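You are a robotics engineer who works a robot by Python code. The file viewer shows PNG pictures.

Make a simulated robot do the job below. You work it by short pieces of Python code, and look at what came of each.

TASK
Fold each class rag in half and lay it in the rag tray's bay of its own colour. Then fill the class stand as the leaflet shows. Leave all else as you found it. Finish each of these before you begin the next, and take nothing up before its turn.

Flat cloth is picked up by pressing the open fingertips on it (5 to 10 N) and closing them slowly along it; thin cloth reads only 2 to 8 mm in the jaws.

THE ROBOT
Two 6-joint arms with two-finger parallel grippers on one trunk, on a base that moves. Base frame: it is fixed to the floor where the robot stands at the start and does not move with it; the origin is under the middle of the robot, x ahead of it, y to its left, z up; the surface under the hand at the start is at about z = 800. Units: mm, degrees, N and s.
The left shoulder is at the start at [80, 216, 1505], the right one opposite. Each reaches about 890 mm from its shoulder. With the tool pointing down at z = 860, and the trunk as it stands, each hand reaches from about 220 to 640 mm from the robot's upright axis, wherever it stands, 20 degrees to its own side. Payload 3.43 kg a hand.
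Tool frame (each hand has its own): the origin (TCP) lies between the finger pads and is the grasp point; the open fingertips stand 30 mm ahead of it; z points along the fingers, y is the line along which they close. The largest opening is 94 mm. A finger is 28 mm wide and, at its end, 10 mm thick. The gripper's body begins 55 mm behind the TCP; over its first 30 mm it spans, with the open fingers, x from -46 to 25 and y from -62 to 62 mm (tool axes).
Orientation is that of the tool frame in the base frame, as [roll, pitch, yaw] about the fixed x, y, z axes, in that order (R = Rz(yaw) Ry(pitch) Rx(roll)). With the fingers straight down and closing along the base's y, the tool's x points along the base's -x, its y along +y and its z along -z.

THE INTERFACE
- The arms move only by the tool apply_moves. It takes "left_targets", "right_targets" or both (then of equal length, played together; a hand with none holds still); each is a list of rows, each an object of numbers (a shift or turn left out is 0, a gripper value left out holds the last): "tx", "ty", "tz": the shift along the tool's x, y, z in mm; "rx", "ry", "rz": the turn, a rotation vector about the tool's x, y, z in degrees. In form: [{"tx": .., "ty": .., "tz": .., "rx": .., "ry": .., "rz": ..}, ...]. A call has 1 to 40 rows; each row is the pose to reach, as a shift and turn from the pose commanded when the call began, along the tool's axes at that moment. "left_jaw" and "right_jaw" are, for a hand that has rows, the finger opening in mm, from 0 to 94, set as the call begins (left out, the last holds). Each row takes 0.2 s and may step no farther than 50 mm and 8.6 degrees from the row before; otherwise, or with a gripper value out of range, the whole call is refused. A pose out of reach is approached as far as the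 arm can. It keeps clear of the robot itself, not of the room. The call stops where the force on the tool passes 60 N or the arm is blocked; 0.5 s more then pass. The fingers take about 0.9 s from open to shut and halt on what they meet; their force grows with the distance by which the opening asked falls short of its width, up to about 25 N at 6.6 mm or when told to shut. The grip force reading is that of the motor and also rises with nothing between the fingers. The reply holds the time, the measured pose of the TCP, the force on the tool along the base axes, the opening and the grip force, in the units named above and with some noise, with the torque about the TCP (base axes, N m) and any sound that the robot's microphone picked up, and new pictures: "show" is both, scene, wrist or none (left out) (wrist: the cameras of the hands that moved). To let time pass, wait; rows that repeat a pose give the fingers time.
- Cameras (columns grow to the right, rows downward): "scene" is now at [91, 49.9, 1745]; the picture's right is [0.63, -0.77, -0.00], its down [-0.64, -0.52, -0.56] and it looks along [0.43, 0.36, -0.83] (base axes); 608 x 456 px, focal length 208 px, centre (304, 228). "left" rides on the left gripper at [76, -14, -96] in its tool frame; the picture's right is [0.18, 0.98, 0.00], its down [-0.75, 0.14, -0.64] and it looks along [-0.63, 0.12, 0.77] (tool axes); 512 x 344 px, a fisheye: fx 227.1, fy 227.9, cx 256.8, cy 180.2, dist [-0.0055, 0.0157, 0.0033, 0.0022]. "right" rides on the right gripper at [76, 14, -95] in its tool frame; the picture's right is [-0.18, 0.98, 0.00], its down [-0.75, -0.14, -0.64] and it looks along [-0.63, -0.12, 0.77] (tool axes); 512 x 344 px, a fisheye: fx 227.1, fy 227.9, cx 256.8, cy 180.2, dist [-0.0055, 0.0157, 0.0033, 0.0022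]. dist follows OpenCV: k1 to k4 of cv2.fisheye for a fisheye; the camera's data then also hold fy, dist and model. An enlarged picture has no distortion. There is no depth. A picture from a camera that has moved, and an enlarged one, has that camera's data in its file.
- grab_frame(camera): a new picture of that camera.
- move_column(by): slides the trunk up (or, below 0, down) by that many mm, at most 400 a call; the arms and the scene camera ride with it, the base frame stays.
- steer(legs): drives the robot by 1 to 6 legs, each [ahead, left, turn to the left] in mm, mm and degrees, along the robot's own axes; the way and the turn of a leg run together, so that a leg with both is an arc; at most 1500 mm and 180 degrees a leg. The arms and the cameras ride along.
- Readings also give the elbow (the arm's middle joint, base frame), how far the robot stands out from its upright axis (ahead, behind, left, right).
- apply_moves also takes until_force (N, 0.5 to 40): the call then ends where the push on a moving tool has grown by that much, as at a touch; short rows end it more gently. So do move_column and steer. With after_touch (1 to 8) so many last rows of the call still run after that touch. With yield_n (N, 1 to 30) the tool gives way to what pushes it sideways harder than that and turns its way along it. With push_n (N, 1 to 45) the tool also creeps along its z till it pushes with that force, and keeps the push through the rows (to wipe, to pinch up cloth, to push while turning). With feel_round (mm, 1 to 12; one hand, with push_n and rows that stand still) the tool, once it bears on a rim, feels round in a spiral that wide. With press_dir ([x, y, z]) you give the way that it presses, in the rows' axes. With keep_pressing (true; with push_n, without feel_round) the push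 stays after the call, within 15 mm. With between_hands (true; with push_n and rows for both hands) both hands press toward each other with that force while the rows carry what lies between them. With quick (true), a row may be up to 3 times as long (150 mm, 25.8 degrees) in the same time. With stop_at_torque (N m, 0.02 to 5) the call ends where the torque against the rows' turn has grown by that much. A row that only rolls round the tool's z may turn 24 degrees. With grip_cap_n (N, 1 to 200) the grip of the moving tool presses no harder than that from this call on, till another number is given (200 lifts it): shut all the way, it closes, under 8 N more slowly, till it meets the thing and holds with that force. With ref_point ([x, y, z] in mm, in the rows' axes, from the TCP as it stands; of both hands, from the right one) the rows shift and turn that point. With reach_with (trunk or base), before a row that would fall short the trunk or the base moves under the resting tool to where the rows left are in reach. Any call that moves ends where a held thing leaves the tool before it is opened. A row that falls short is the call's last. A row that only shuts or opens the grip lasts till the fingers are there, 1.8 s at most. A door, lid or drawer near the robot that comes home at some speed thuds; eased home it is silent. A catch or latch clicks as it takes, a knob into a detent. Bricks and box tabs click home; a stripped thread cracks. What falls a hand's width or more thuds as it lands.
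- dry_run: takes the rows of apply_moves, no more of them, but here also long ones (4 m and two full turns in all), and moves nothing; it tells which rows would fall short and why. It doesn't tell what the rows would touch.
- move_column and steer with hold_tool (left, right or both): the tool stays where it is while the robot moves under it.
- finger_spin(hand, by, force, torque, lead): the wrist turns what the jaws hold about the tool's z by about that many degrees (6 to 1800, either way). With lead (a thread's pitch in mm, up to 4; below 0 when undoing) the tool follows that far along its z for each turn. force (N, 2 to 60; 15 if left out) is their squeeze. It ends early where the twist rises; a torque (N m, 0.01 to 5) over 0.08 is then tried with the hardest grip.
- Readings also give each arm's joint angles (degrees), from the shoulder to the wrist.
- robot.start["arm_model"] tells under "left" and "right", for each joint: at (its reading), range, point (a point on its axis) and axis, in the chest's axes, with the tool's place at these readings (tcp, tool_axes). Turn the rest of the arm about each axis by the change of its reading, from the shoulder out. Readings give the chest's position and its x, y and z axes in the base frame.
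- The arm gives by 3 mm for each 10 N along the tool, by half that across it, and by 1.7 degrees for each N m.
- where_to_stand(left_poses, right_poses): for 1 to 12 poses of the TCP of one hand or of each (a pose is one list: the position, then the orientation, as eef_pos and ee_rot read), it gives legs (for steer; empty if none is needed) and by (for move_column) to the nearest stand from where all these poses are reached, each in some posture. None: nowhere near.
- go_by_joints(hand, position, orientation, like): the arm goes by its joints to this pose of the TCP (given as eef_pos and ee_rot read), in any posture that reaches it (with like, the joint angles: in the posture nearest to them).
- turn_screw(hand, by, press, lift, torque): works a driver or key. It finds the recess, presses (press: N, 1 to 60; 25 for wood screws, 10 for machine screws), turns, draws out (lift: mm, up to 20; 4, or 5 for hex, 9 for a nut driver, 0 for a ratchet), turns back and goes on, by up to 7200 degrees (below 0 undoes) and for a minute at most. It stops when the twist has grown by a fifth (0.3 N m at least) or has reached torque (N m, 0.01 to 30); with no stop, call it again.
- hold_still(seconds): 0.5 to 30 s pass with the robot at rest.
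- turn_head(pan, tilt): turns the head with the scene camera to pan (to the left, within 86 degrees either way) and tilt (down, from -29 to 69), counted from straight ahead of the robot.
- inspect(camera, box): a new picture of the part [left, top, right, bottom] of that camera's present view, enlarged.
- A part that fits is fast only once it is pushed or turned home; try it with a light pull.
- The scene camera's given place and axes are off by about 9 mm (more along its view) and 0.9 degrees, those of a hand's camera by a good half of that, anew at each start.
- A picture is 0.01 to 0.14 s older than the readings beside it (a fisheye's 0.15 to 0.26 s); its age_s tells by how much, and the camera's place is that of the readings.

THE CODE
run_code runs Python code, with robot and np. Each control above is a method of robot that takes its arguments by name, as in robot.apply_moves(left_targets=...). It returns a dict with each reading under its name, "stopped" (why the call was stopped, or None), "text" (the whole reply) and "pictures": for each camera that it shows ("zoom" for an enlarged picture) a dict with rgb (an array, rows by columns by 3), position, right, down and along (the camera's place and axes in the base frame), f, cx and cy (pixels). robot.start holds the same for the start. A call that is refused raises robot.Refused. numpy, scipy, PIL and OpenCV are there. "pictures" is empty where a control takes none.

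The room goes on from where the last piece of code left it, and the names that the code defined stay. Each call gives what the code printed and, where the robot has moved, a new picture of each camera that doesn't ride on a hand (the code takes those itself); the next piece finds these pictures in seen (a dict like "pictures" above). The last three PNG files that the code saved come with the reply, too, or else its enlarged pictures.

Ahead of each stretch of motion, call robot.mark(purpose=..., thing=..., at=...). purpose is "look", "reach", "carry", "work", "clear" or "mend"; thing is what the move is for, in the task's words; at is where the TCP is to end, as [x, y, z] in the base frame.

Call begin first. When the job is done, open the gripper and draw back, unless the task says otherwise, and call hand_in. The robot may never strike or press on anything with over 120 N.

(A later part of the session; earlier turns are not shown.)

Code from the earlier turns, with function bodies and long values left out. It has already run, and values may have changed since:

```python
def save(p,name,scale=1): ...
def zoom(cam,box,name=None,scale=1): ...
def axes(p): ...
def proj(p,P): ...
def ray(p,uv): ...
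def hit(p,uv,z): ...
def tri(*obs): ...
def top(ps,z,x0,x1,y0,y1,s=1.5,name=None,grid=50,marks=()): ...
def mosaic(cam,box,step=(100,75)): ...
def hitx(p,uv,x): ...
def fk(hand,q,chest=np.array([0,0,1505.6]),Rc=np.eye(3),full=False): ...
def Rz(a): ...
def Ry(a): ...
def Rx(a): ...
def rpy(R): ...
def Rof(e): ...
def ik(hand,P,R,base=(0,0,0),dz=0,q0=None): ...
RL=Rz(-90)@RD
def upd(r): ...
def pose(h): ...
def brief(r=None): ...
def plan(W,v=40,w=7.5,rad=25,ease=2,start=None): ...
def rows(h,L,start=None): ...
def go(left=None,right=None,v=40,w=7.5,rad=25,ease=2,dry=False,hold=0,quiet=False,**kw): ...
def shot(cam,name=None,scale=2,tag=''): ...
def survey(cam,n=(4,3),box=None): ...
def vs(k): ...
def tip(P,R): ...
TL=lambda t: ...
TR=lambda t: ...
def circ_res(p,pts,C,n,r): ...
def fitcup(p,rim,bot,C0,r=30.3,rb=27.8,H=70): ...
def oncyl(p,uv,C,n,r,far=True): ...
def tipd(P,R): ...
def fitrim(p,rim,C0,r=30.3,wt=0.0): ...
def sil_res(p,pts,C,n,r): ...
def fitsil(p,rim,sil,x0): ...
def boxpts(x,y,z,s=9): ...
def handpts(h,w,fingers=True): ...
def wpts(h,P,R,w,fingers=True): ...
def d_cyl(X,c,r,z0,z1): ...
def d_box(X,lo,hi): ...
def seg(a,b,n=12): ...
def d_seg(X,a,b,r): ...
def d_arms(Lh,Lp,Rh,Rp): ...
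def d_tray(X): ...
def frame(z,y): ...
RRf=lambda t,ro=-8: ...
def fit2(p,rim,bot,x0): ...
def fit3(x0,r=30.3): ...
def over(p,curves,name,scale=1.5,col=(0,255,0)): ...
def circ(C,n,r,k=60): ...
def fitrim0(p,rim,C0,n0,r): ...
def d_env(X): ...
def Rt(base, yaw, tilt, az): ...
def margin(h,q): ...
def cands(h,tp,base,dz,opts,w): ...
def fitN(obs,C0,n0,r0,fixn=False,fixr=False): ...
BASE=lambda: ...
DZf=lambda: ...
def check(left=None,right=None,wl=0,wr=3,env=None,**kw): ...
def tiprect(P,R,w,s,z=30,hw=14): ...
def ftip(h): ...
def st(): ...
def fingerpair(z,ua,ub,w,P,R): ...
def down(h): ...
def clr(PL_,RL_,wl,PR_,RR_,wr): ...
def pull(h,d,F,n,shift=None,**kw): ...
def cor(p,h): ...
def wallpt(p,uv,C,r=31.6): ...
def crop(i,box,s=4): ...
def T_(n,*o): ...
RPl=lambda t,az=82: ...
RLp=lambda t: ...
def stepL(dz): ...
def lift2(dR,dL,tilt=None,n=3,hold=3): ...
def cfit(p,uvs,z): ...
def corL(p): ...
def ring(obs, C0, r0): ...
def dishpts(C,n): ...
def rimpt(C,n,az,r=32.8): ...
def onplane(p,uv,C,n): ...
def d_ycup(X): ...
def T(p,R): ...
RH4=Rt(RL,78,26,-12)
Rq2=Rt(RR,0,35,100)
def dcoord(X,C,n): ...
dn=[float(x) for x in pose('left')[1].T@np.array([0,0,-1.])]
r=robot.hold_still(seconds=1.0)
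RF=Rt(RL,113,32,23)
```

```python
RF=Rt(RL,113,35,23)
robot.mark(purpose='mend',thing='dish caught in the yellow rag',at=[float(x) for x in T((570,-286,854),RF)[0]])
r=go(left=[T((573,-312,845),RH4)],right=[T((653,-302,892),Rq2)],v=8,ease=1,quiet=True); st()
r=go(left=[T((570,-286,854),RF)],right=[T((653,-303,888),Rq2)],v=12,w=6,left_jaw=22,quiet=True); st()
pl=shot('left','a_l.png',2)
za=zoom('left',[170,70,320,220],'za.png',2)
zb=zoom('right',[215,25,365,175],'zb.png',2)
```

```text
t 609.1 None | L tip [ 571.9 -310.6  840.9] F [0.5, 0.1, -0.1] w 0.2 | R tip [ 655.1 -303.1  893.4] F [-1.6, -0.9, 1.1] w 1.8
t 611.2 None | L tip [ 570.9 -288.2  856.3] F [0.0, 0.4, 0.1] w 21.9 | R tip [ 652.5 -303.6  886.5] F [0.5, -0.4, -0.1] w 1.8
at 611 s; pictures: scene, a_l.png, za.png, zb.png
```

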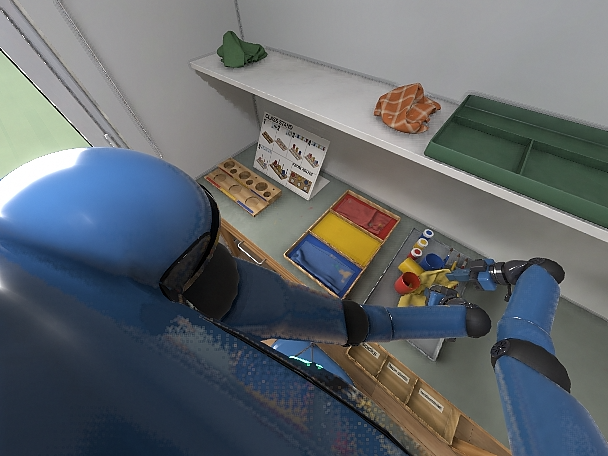

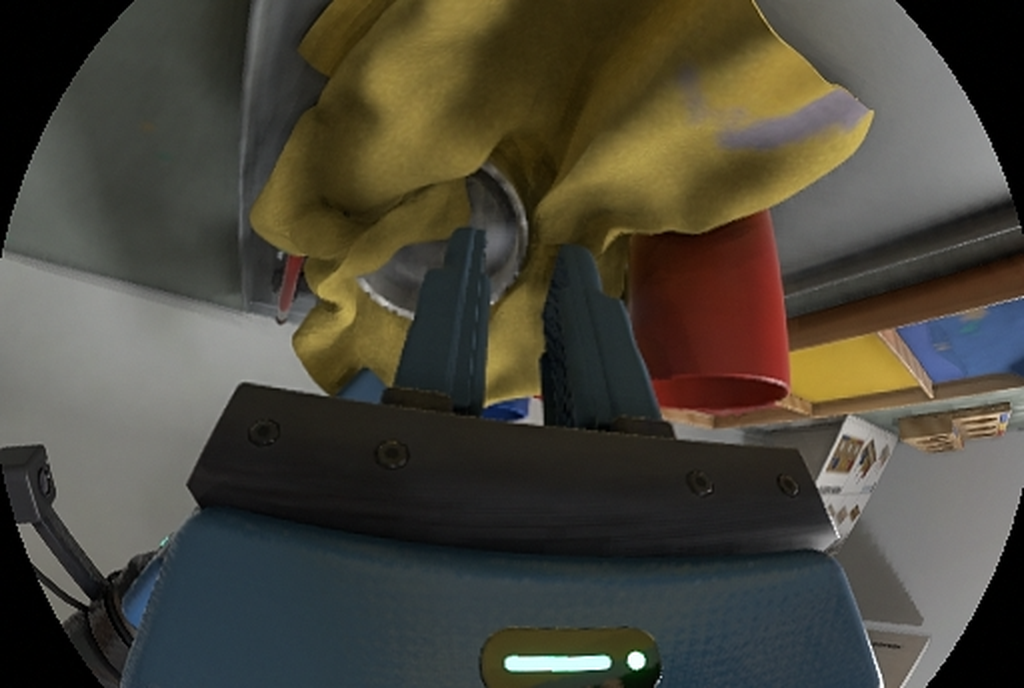

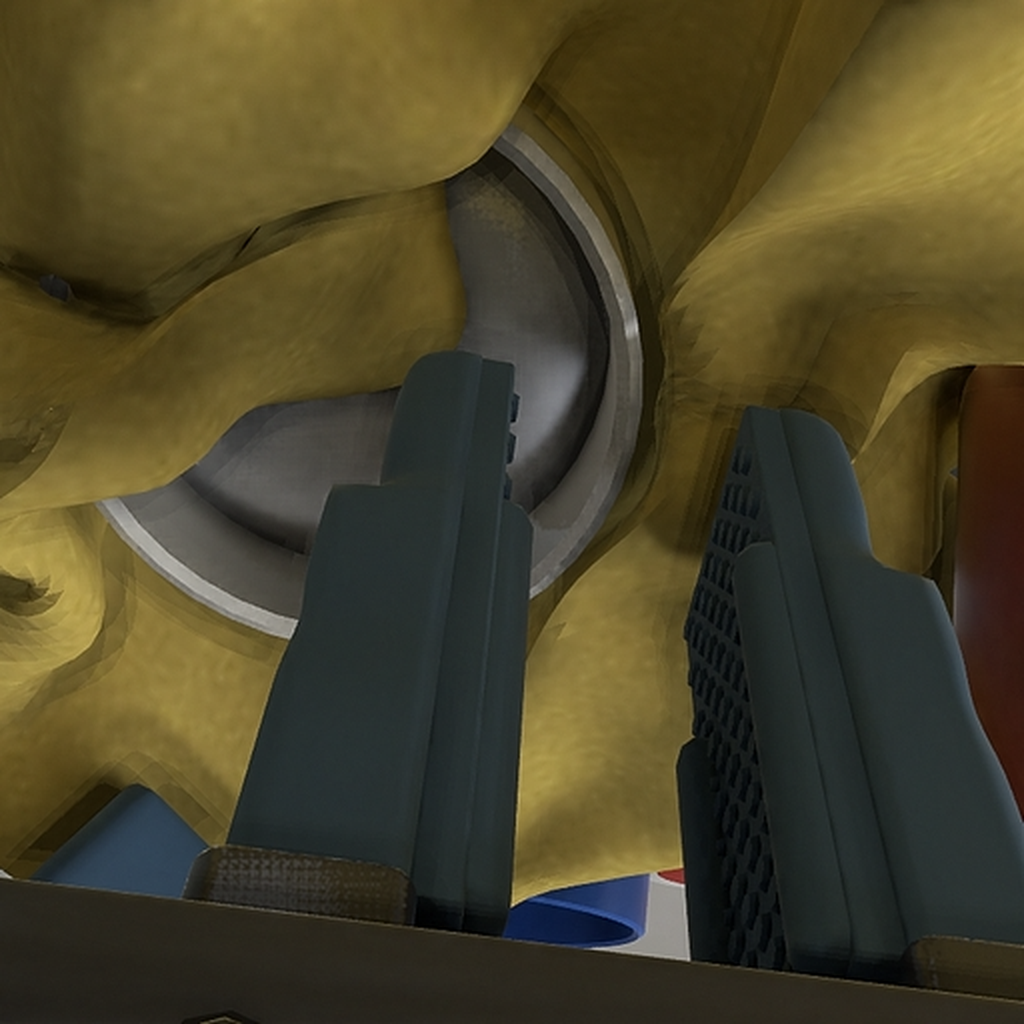

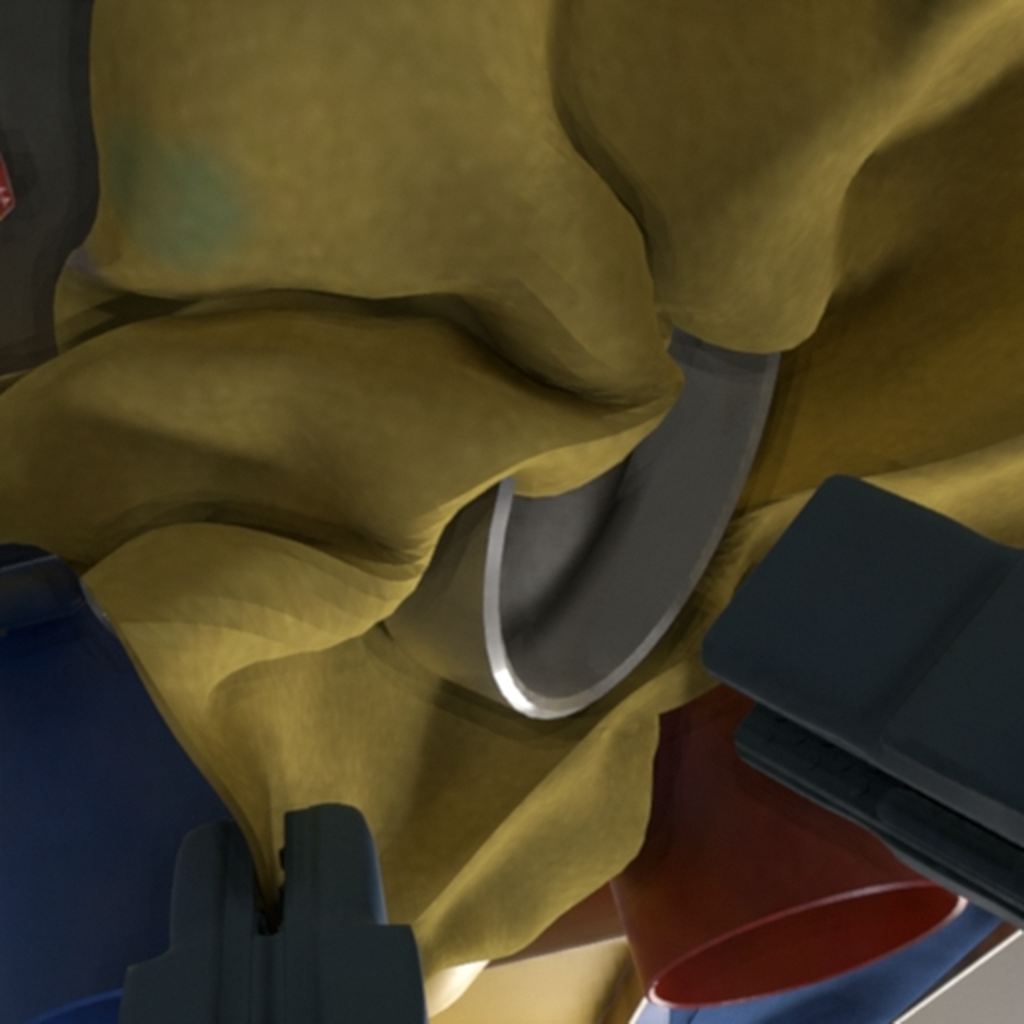

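```python
pa=np.array([(505,138),(560,188),(605,255),(630,340),(630,430),(605,510),(560,570),(290,628),(215,597),(150,550),(110,508)])/2
pb=np.array([(506,485),(492,570),(493,640),(510,690),(545,713),(590,695),(650,640),(705,560),(750,460),(773,365)])/2
A=cor(za,'left');B=cor(zb,'right')
res=fitN([(A,pa),(B,pb)],np.array([592,-312,840.]),np.array([-.55,-.3,.77]),32.8,fixr=True); print(res)
res2=fitN([(A,pa)],np.array([592,-312,840.]),np.array([-.55,-.3,.77]),32.8,fixr=True); print(res2)
C3,n3=np.array(res[0],float),np.array(res[1],float)/100; n3/=np.linalg.norm(n3)
print(np.degrees(np.arccos(n3[2])), np.degrees(np.arctan2(n3[1],n3[0]))%360, dishpts(C3,n3)[:,2].min())
Fc=C3-17.5*n3
for q in [(445,190),(465,310),(460,345),(400,390),(250,408),(190,468)]:
    X=onplane(A,np.array(q)/2,Fc,n3); print(X.round(1),dcoord(X,C3,n3))
Pl,Rl=pose('left'); 
print('rim side pt',rimpt(C3,n3,113), Rl.T@(rimpt(C3,n3,113)-ftip('left')))
```

```text
(array([ 594. , -309.2,  840.1]), array([-61., -26.,  75.]), np.float64(32.8), np.float64(1.36))
(array([ 593.6, -310.2,  840.5]), array([-54., -27.,  79.]), np.float64(32.8), np.float64(0.21))
41.48091816784565 203.0851336728083 802.9275040617584
[ 588.4 -303.5  814.1] [-19.4   7.4 -17.5]
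[ 595.9 -296.   822.9] [ -6.2  11.4 -17.5]
[ 598.9 -294.9  825.7] [ -1.9  11.3 -17.5]
[ 606.3 -299.   830.3] [  4.9   4.5 -17.5]
[ 617.2 -314.3  833.9] [ 10.4 -13.8 -17.5]
[ 626.5 -318.4  840. ] [ 19.6 -21.2 -17.5]
rim side pt [ 581.2 -279.   840.1] [-1.4  4.5 20.7]
at 611 s; pictures: none, as the robot has not moved
```

```python
Pl,Rl=pose('left')
tgt=ftip('left')+Rl@np.array([-1.4,2.9,30.5])
mid=ftip('left')+Rl@np.array([-1.4,2.9,12])
robot.mark(purpose='mend',thing='dish caught in the yellow rag',at=[float(x) for x in T(tgt,RF)[0]])
r=go(left=[T(mid,RF),T(tgt,RF)],v=5,rad=3,ease=0,left_jaw=17,until_force=3,quiet=True); st()
za=zoom('left',[170,70,320,220],'za.png',2)
zb=zoom('right',[215,25,365,175],'zb.png',2)
```

```text
t 612.9 None | L tip [ 587.2 -277.9  833. ] F [-0.3, 0.2, -0.4] w 17.2 | R tip [ 652.6 -303.5  886.6] F [0.4, -0.5, 0.2] w 1.8
at 613 s; pictures: scene, za.png, zb.png
```

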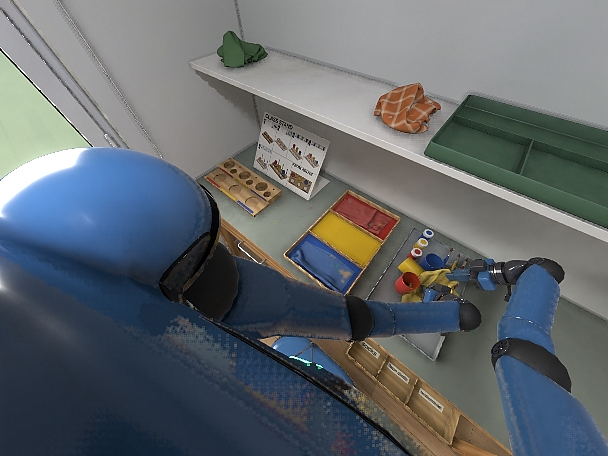

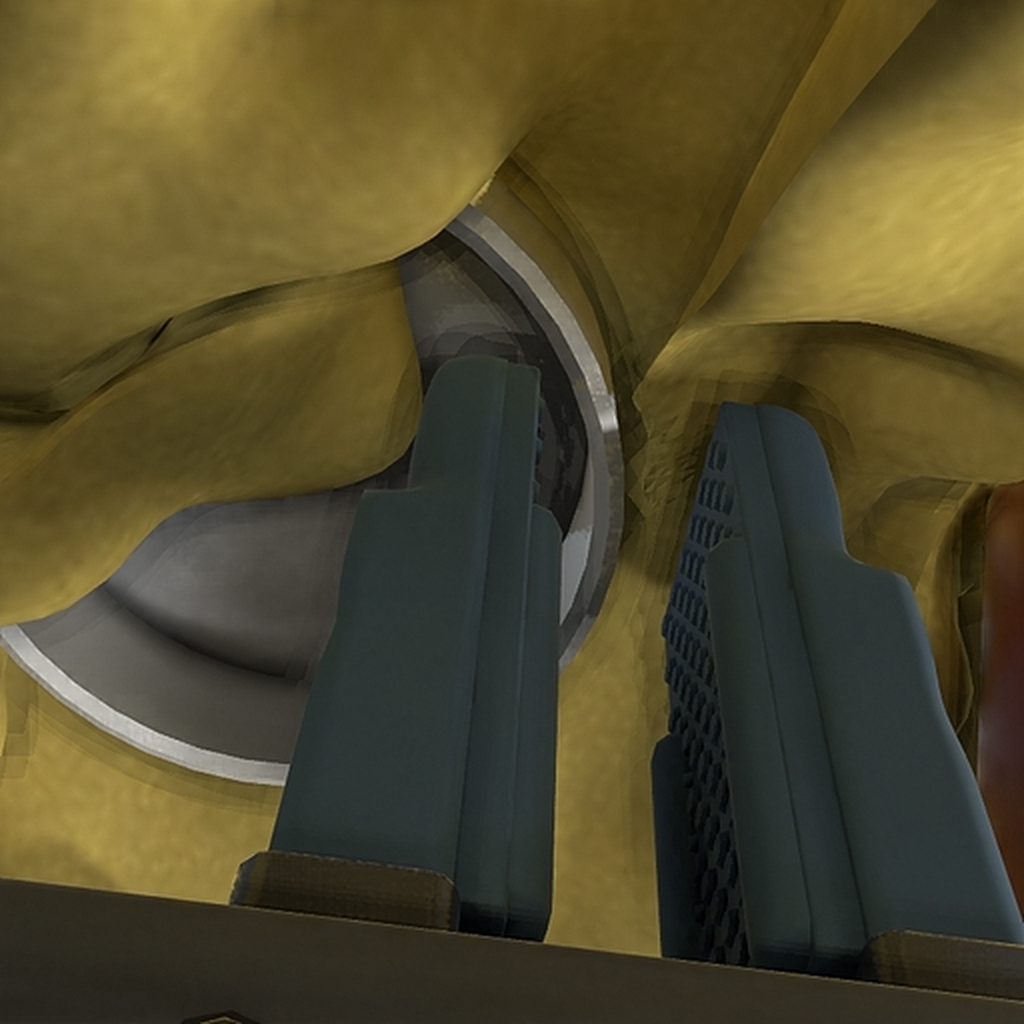

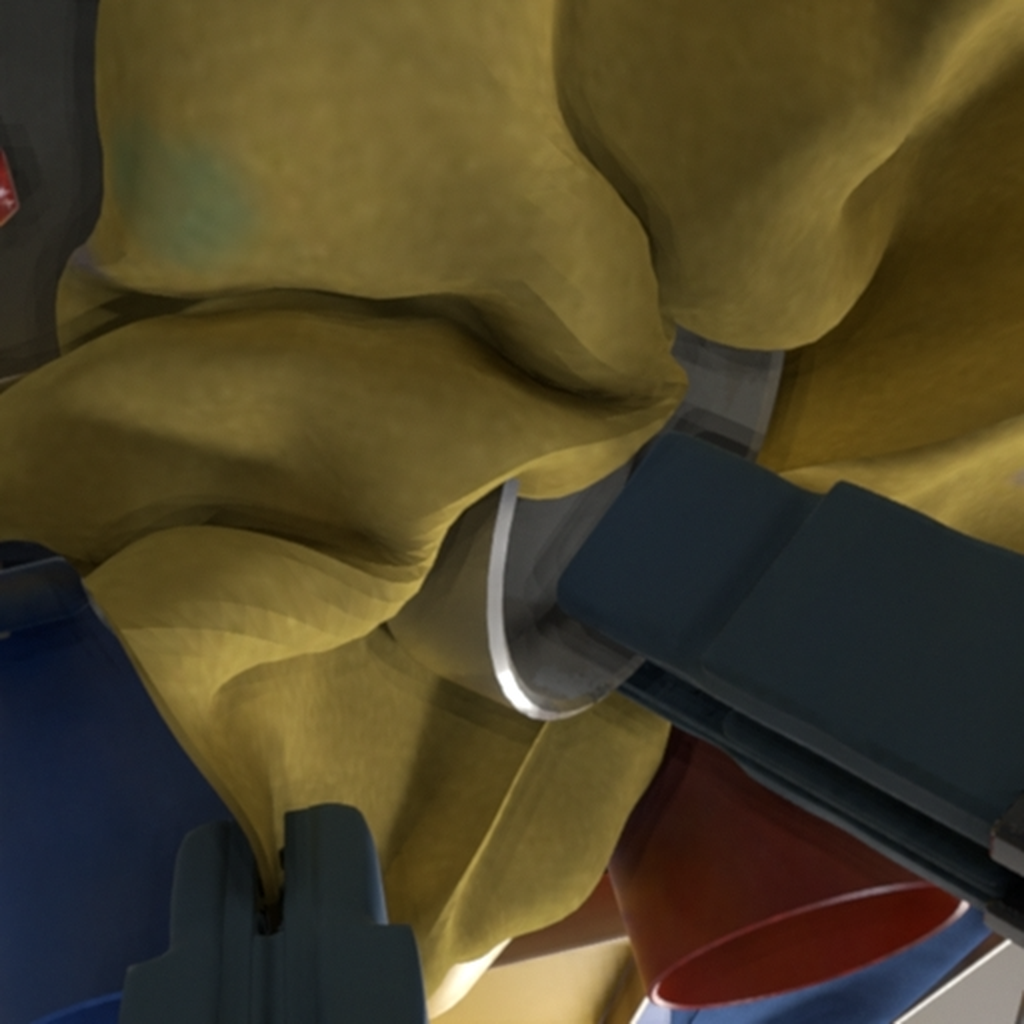

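```python
robot.mark(purpose='mend',thing='yellow rag',at=[float(x) for x in T((666,-302,891),Rq2)[0]])
L0=ftip('left').copy()
r=go(left=[T(L0,RF)],right=[T((666,-302,891),Rq2)],v=5,ease=1,left_jaw=7,quiet=True,hold=1); st()
d=np.array([np.cos(np.radians(200)),np.sin(np.radians(200)),0])
robot.mark(purpose='mend',thing='dish caught in the yellow rag',at=[float(x) for x in T(L0+28*d,RF)[0]])
r=go(left=[T(L0+28*d,RF)],v=4,ease=0,until_force=4,quiet=True); st(); print(r['left_grip_force'])
za=zoom('left',[170,70,320,220],'za.png',2)
zb=zoom('right',[215,25,365,175],'zb.png',2)
```

```text
t 614.3 None | L tip [ 589.4 -278.1  831.9] F [1.7, -1.1, 1.2] w 6.9 | R tip [ 665.  -299.2  891.8] F [-3.1, 0.7, -2.1] w 1.8
t 616.0 stopped in row 6 (left hand): the force on the tool changed by as much as was asked; the commanded pose now lies on the row's line, as far along as the tool got | L tip [ 574.4 -280.9  834.7] F [2.8, 0.8, 2.9] w 8.0 | R tip [ 665.1 -299.7  890.7] F [-2.3, 0.0, -2.6] w 1.8
9.1
at 616 s; pictures: scene, za.png, zb.png
```

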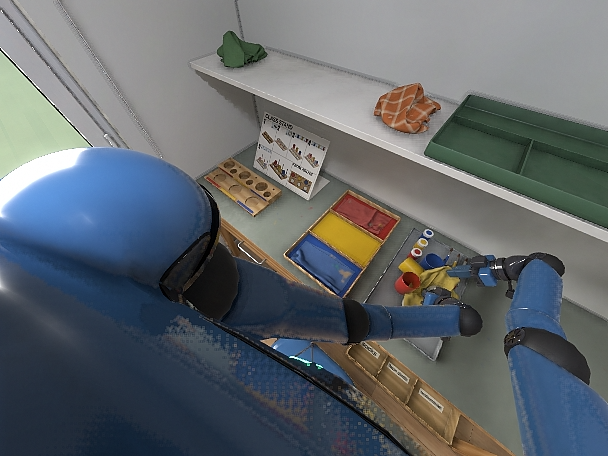

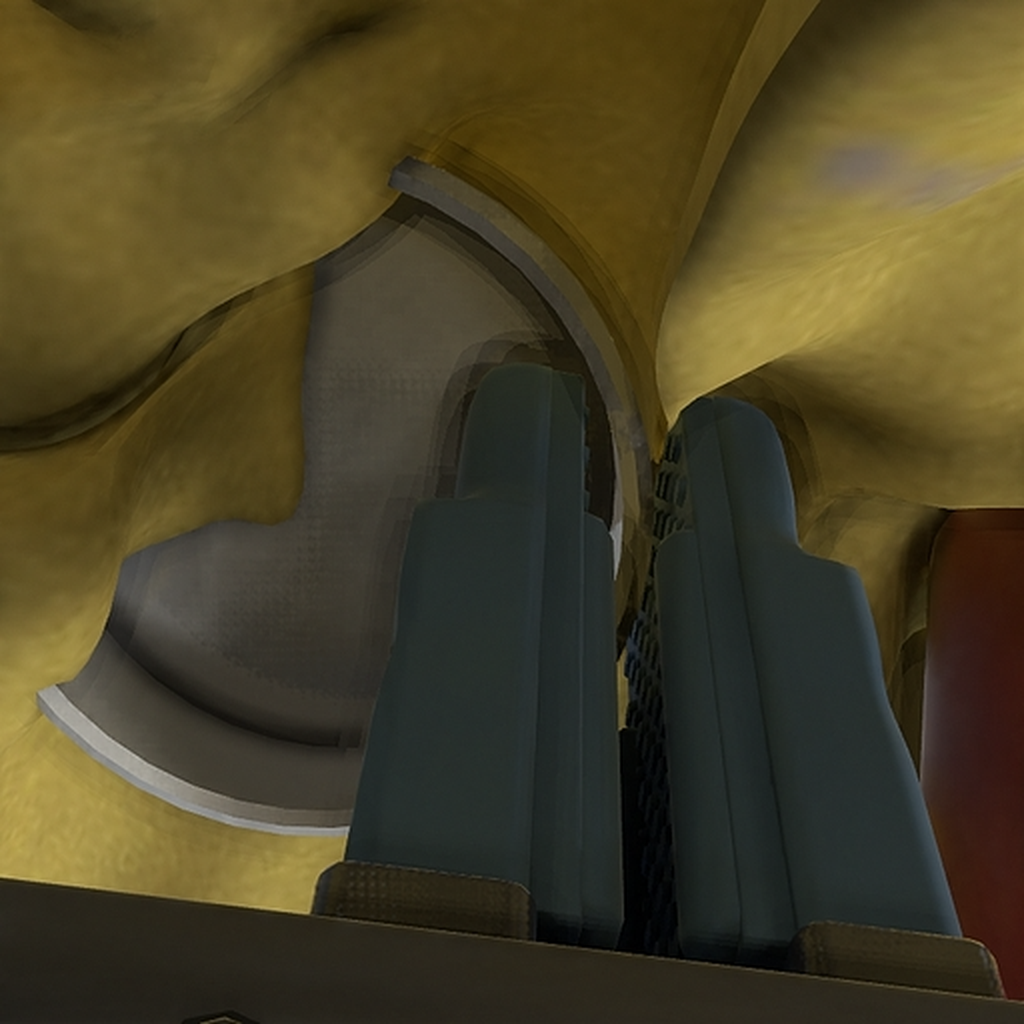

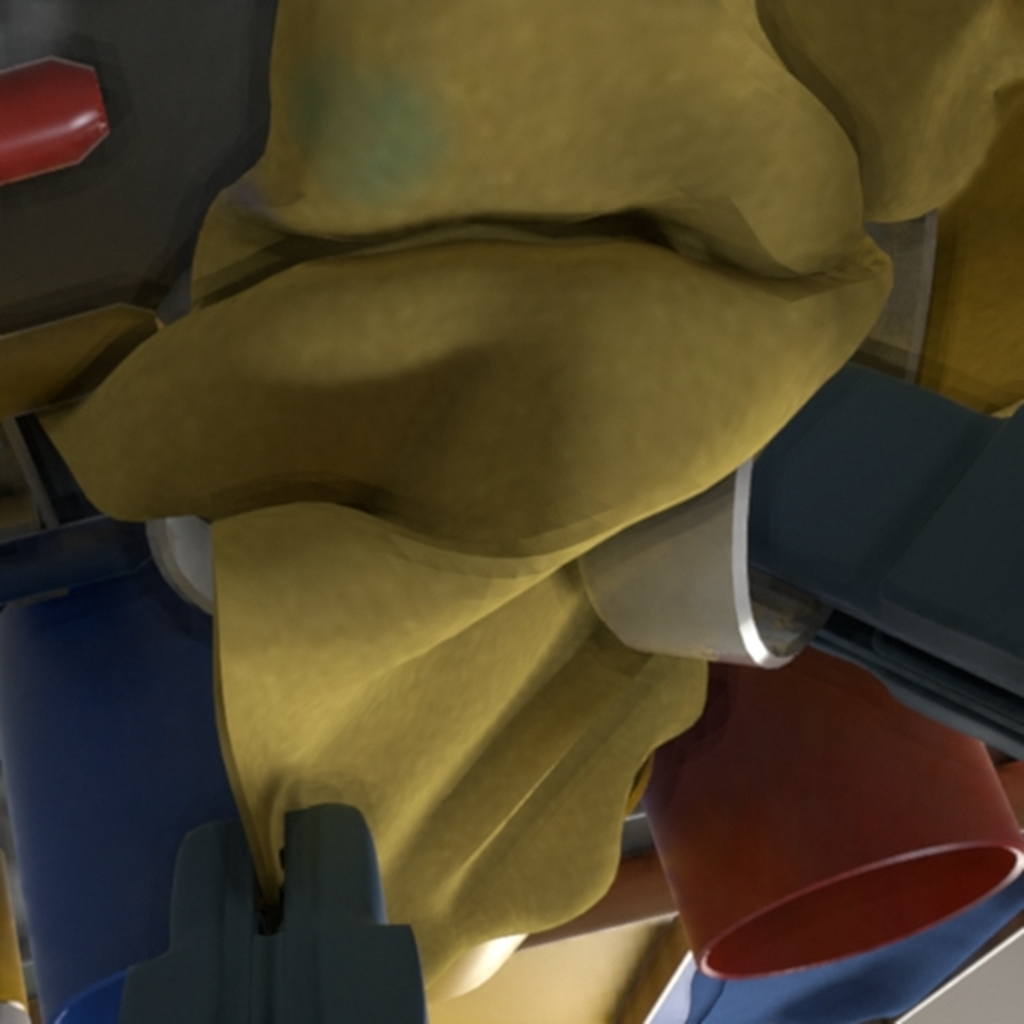

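```python
pa=np.array([(395,175),(460,207),(530,262),(590,335),(630,430),(340,822),(270,817),(190,795),(110,755),(45,700)])/2
pb=np.array([(744,470),(740,560),(745,620),(770,660),(800,645),(925,300),(930,220)])/2
A=cor(za,'left');B=cor(zb,'right')
res=fitN([(A,pa),(B,pb)],np.array([580,-312,845.]),np.array([-.75,-.3,.57]),32.8,fixr=True); print(res)
res2=fitN([(A,pa)],np.array([580,-312,845.]),np.array([-.75,-.3,.57]),32.8,fixr=True); print(res2)
C3,n3=np.array(res[0],float),np.array(res[1],float)/100; n3/=np.linalg.norm(n3)
print(np.degrees(np.arccos(n3[2])), np.degrees(np.arctan2(n3[1],n3[0]))%360, dishpts(C3,n3)[:,2].min())
Fc=C3-17.5*n3
for q in [(315,265),(303,400),(295,518),(220,522),(125,560),(105,630)]:
    X=onplane(A,np.array(q)/2,Fc,n3); print(X.round(1),dcoord(X,C3,n3))
print('tip',dcoord(ftip('left'),C3,n3),'apex',dcoord(ftip('right'),C3,n3))
pl=shot('left','a_l.png',2); pr=shot('right','a_r.png',2)
zs2=zoom('scene',[387,261,467,331],'a_s2.png',1.5)
```

```text
(array([ 579.4, -310.6,  842.6]), array([-72., -35.,  60.]), np.float64(32.8), np.float64(1.64))
(array([ 580. , -311. ,  843.2]), array([-65., -30.,  70.]), np.float64(32.8), np.float64(0.1))
53.149424193733 205.92490150755444 803.9441774899409
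[ 581.8 -313.6  814.6] [-21.9  -3.7 -17.5]
[ 589.1 -310.3  825.3] [ -8.5  -4.  -17.5]
[ 595.8 -307.   835.3] [  3.9  -3.9 -17.5]
[ 600.2 -313.6  836.6] [  5.6 -11.8 -17.5]
[ 607.6 -321.1  841.1] [ 11.2 -21.7 -17.5]
[ 612.9 -320.7  847.7] [ 19.5 -23.7 -17.5]
tip [ -1.2  28.9 -11.5] apex [ 87.6 -27.7 -36.7]
at 616 s; pictures: a_l.png, a_r.png, a_s2.png
```

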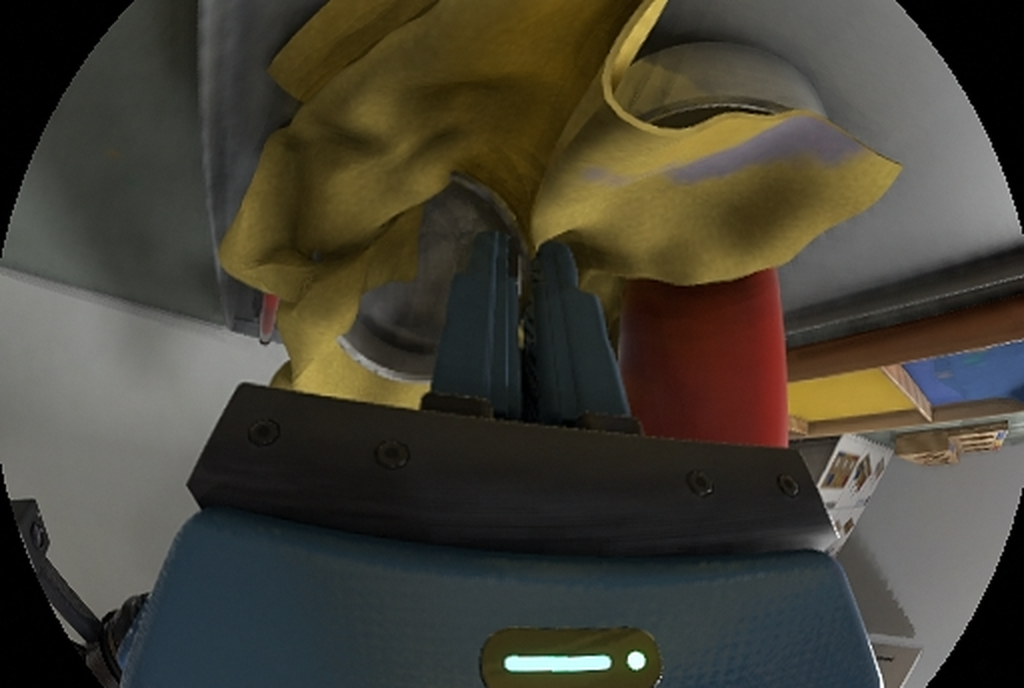

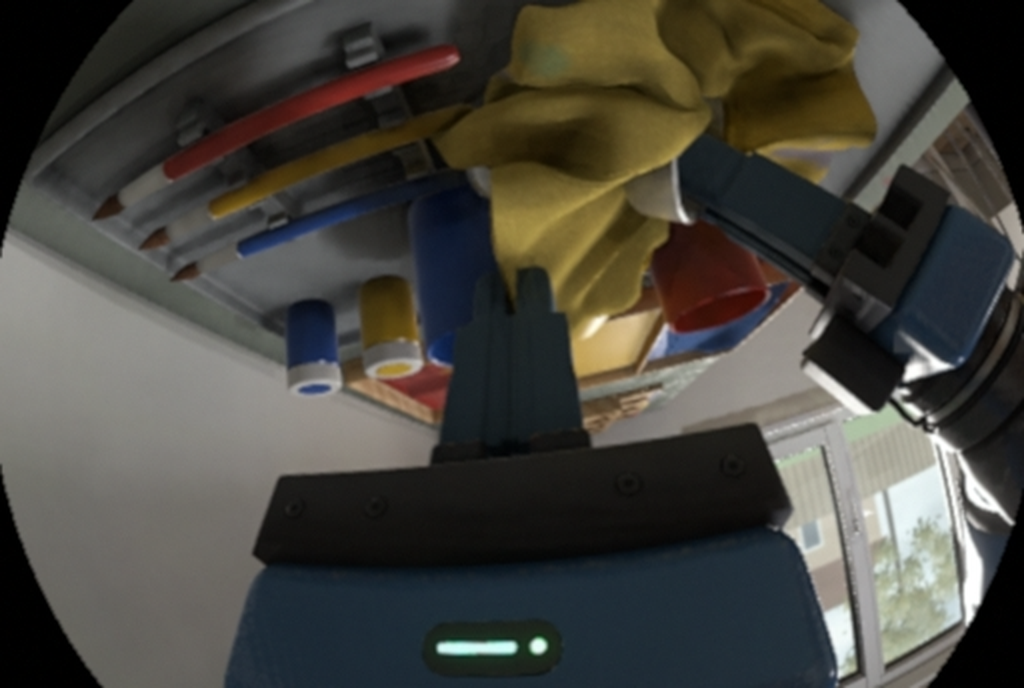

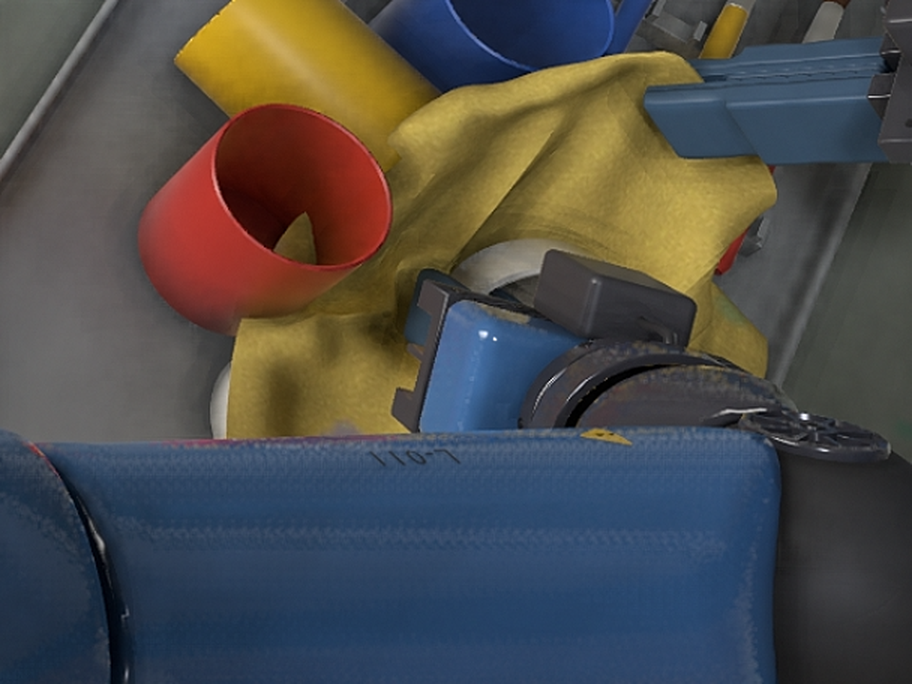

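```python
zc=zoom('left',[235,95,300,160],'zc.png',2)
zd=zoom('left',[280,0,460,140],'zd.png',2)
```

```text
at 616 s; pictures: zc.png, zd.png
```

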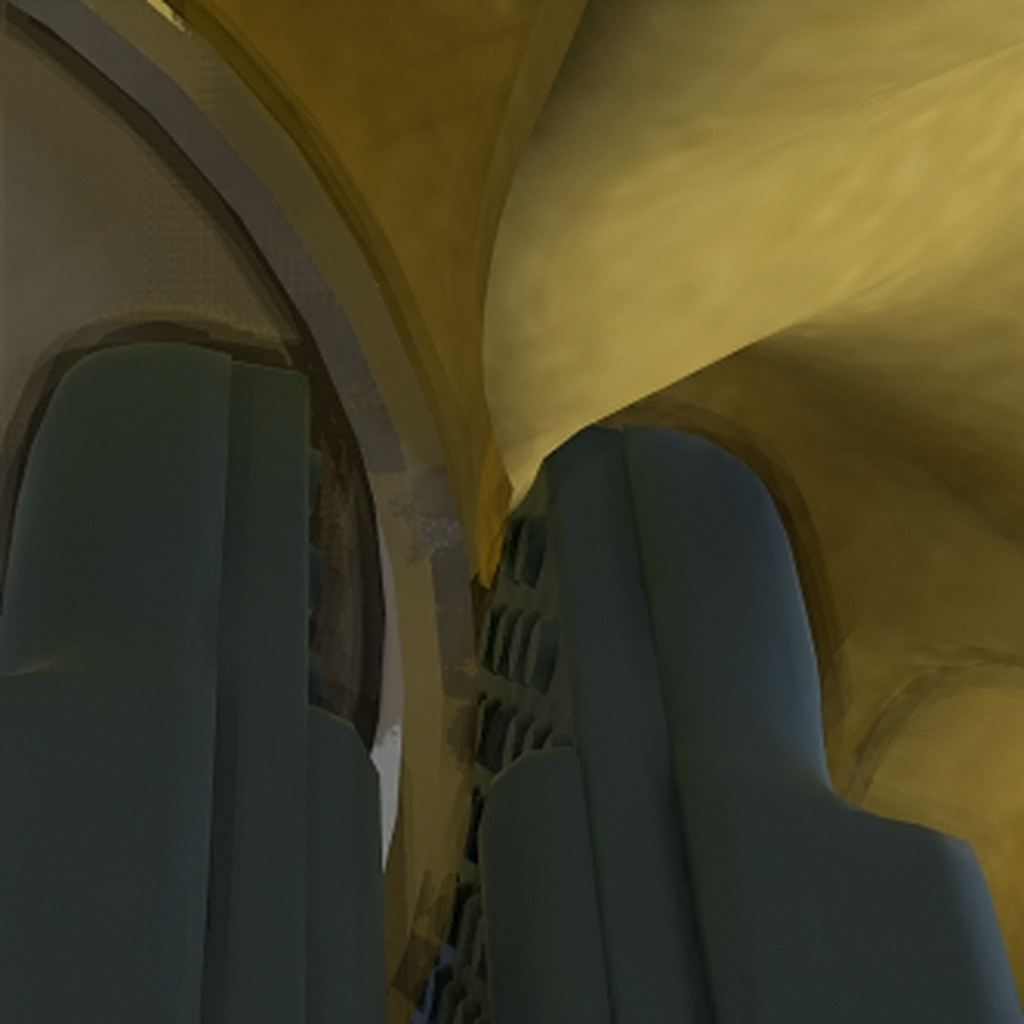

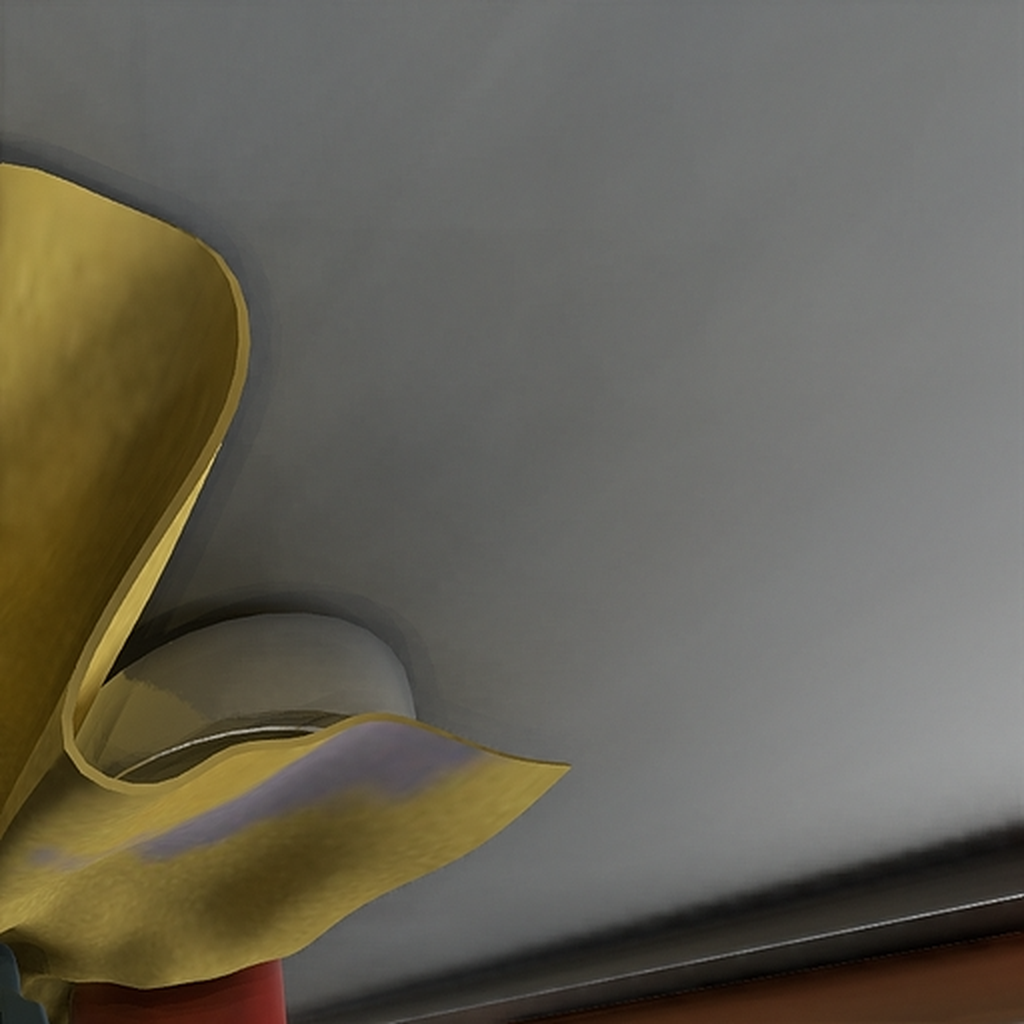

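```python
robot.mark(purpose='mend',thing='yellow rag',at=[float(x) for x in T((668,-298,908),Rq2)[0]])
r=go(right=[T((668,-298,908),Rq2)],v=3,ease=0,until_force=7,quiet=True); st(); print(r['left_grip_force'])
za=zoom('left',[170,70,320,220],'za.png',2)
zb=zoom('right',[235,5,385,155],'zb.png',2)
```

```text
t 617.6 None | L tip [ 576.4 -282.8  835.3] F [5.9, 0.9, 5.2] w 8.5 | R tip [ 664.8 -298.9  906. ] F [-5.7, -0.5, -5.5] w 1.8
10.0
at 618 s; pictures: scene, za.png, zb.png
```

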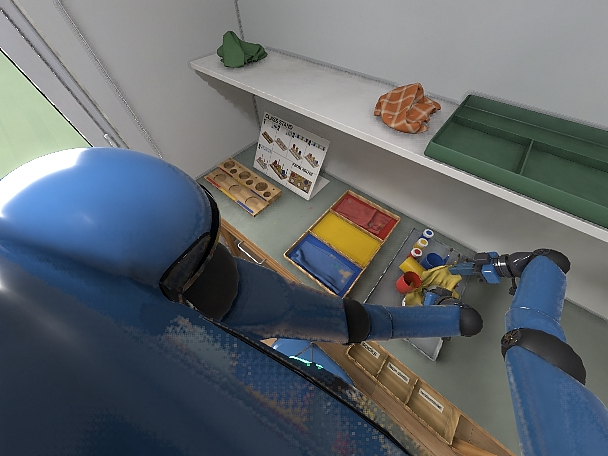

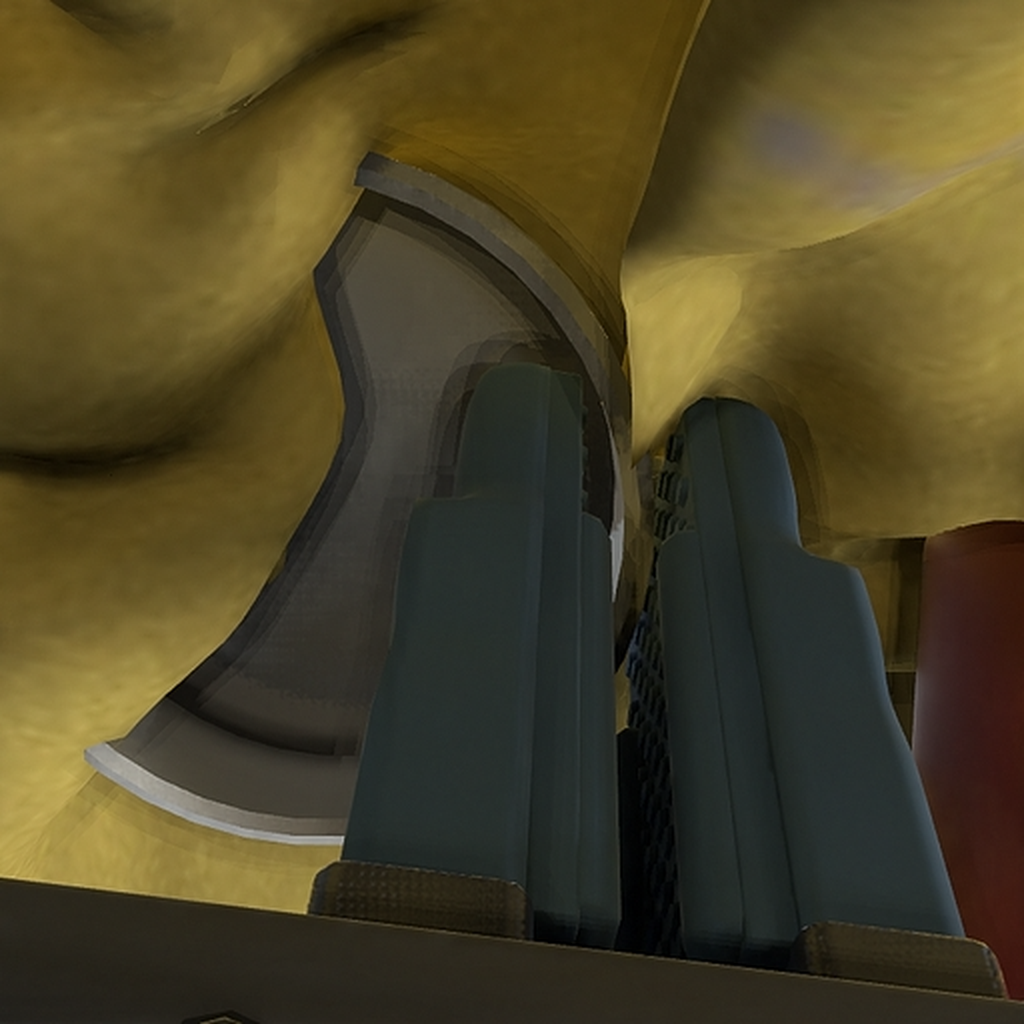

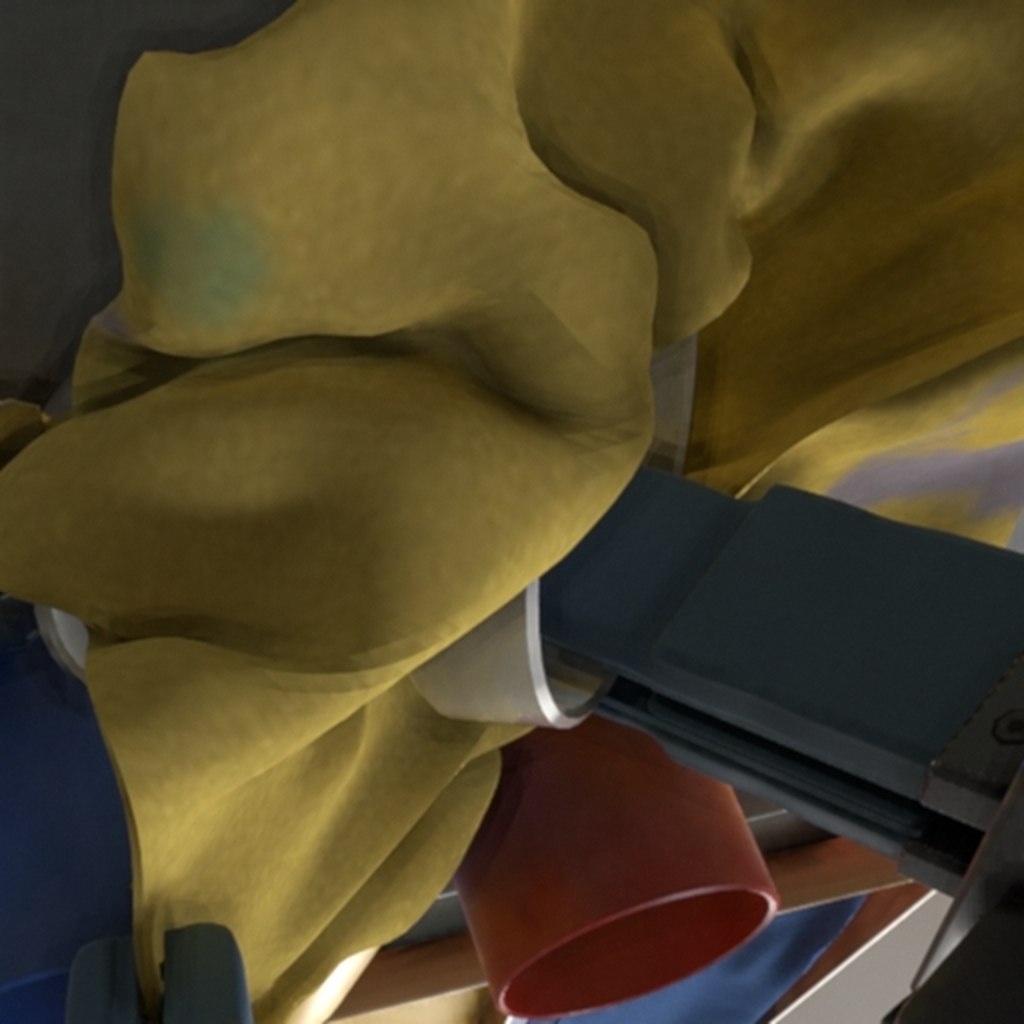

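```python
zs2=zoom('scene',[407,268,457,318],'a_s2.png',1.5)
pl=shot('left','a_l.png',2); pr=shot('right','a_r.png',2)
pa=np.array([(365,170),(440,197),(520,255),(580,335),(615,430),(335,835),(270,830),(200,812),(140,785),(92,755)])/2
pb=np.array([(532,585),(535,650),(545,700),(565,725),(595,705),(688,420),(694,345)])/2
A=cor(za,'left');B=cor(zb,'right')
res=fitN([(A,pa),(B,pb)],np.array([580,-312,845.]),np.array([-.75,-.3,.57]),32.8,fixr=True); print(res)
res2=fitN([(A,pa)],np.array([580,-312,845.]),np.array([-.75,-.3,.57]),32.8,fixr=True); print(res2)
C3,n3=np.array(res[0],float),np.array(res[1],float)/100; n3/=np.linalg.norm(n3)
print(np.degrees(np.arccos(n3[2])), np.degrees(np.arctan2(n3[1],n3[0]))%360, dishpts(C3,n3)[:,2].min())
Fc=C3-17.5*n3
for q in [(315,270),(345,400),(290,540),(225,640),(170,697)]:
    X=onplane(A,np.array(q)/2,Fc,n3); print(X.round(1),dcoord(X,C3,n3))
print('tip',dcoord(ftip('left'),C3,n3),'apex',dcoord(ftip('right'),C3,n3))
```

```text
(array([ 580.8, -309.4,  844.4]), array([-72., -36.,  60.]), np.float64(32.8), np.float64(2.9))
(array([ 587. , -310.4,  839.4]), array([-77., -47.,  43.]), np.float64(32.8), np.float64(0.28))
53.300774799510116 206.565051177078 805.6935514778125
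[ 583.3 -313.9  815.5] [-23.   -5.1 -17.5]
[ 588.1 -307.   825.3] [-10.8  -1.1 -17.5]
[ 598.4 -307.   837.7] [  4.7  -5.8 -17.5]
[ 607.8 -309.4  847.5] [ 16.9 -12.1 -17.5]
[ 614.4 -312.5  853.6] [ 24.5 -17.8 -17.5]
tip [ -2.6  25.7 -11.8] apex [ 97.1 -28.2 -27.2]
at 618 s; pictures: a_s2.png, a_l.png, a_r.png
```

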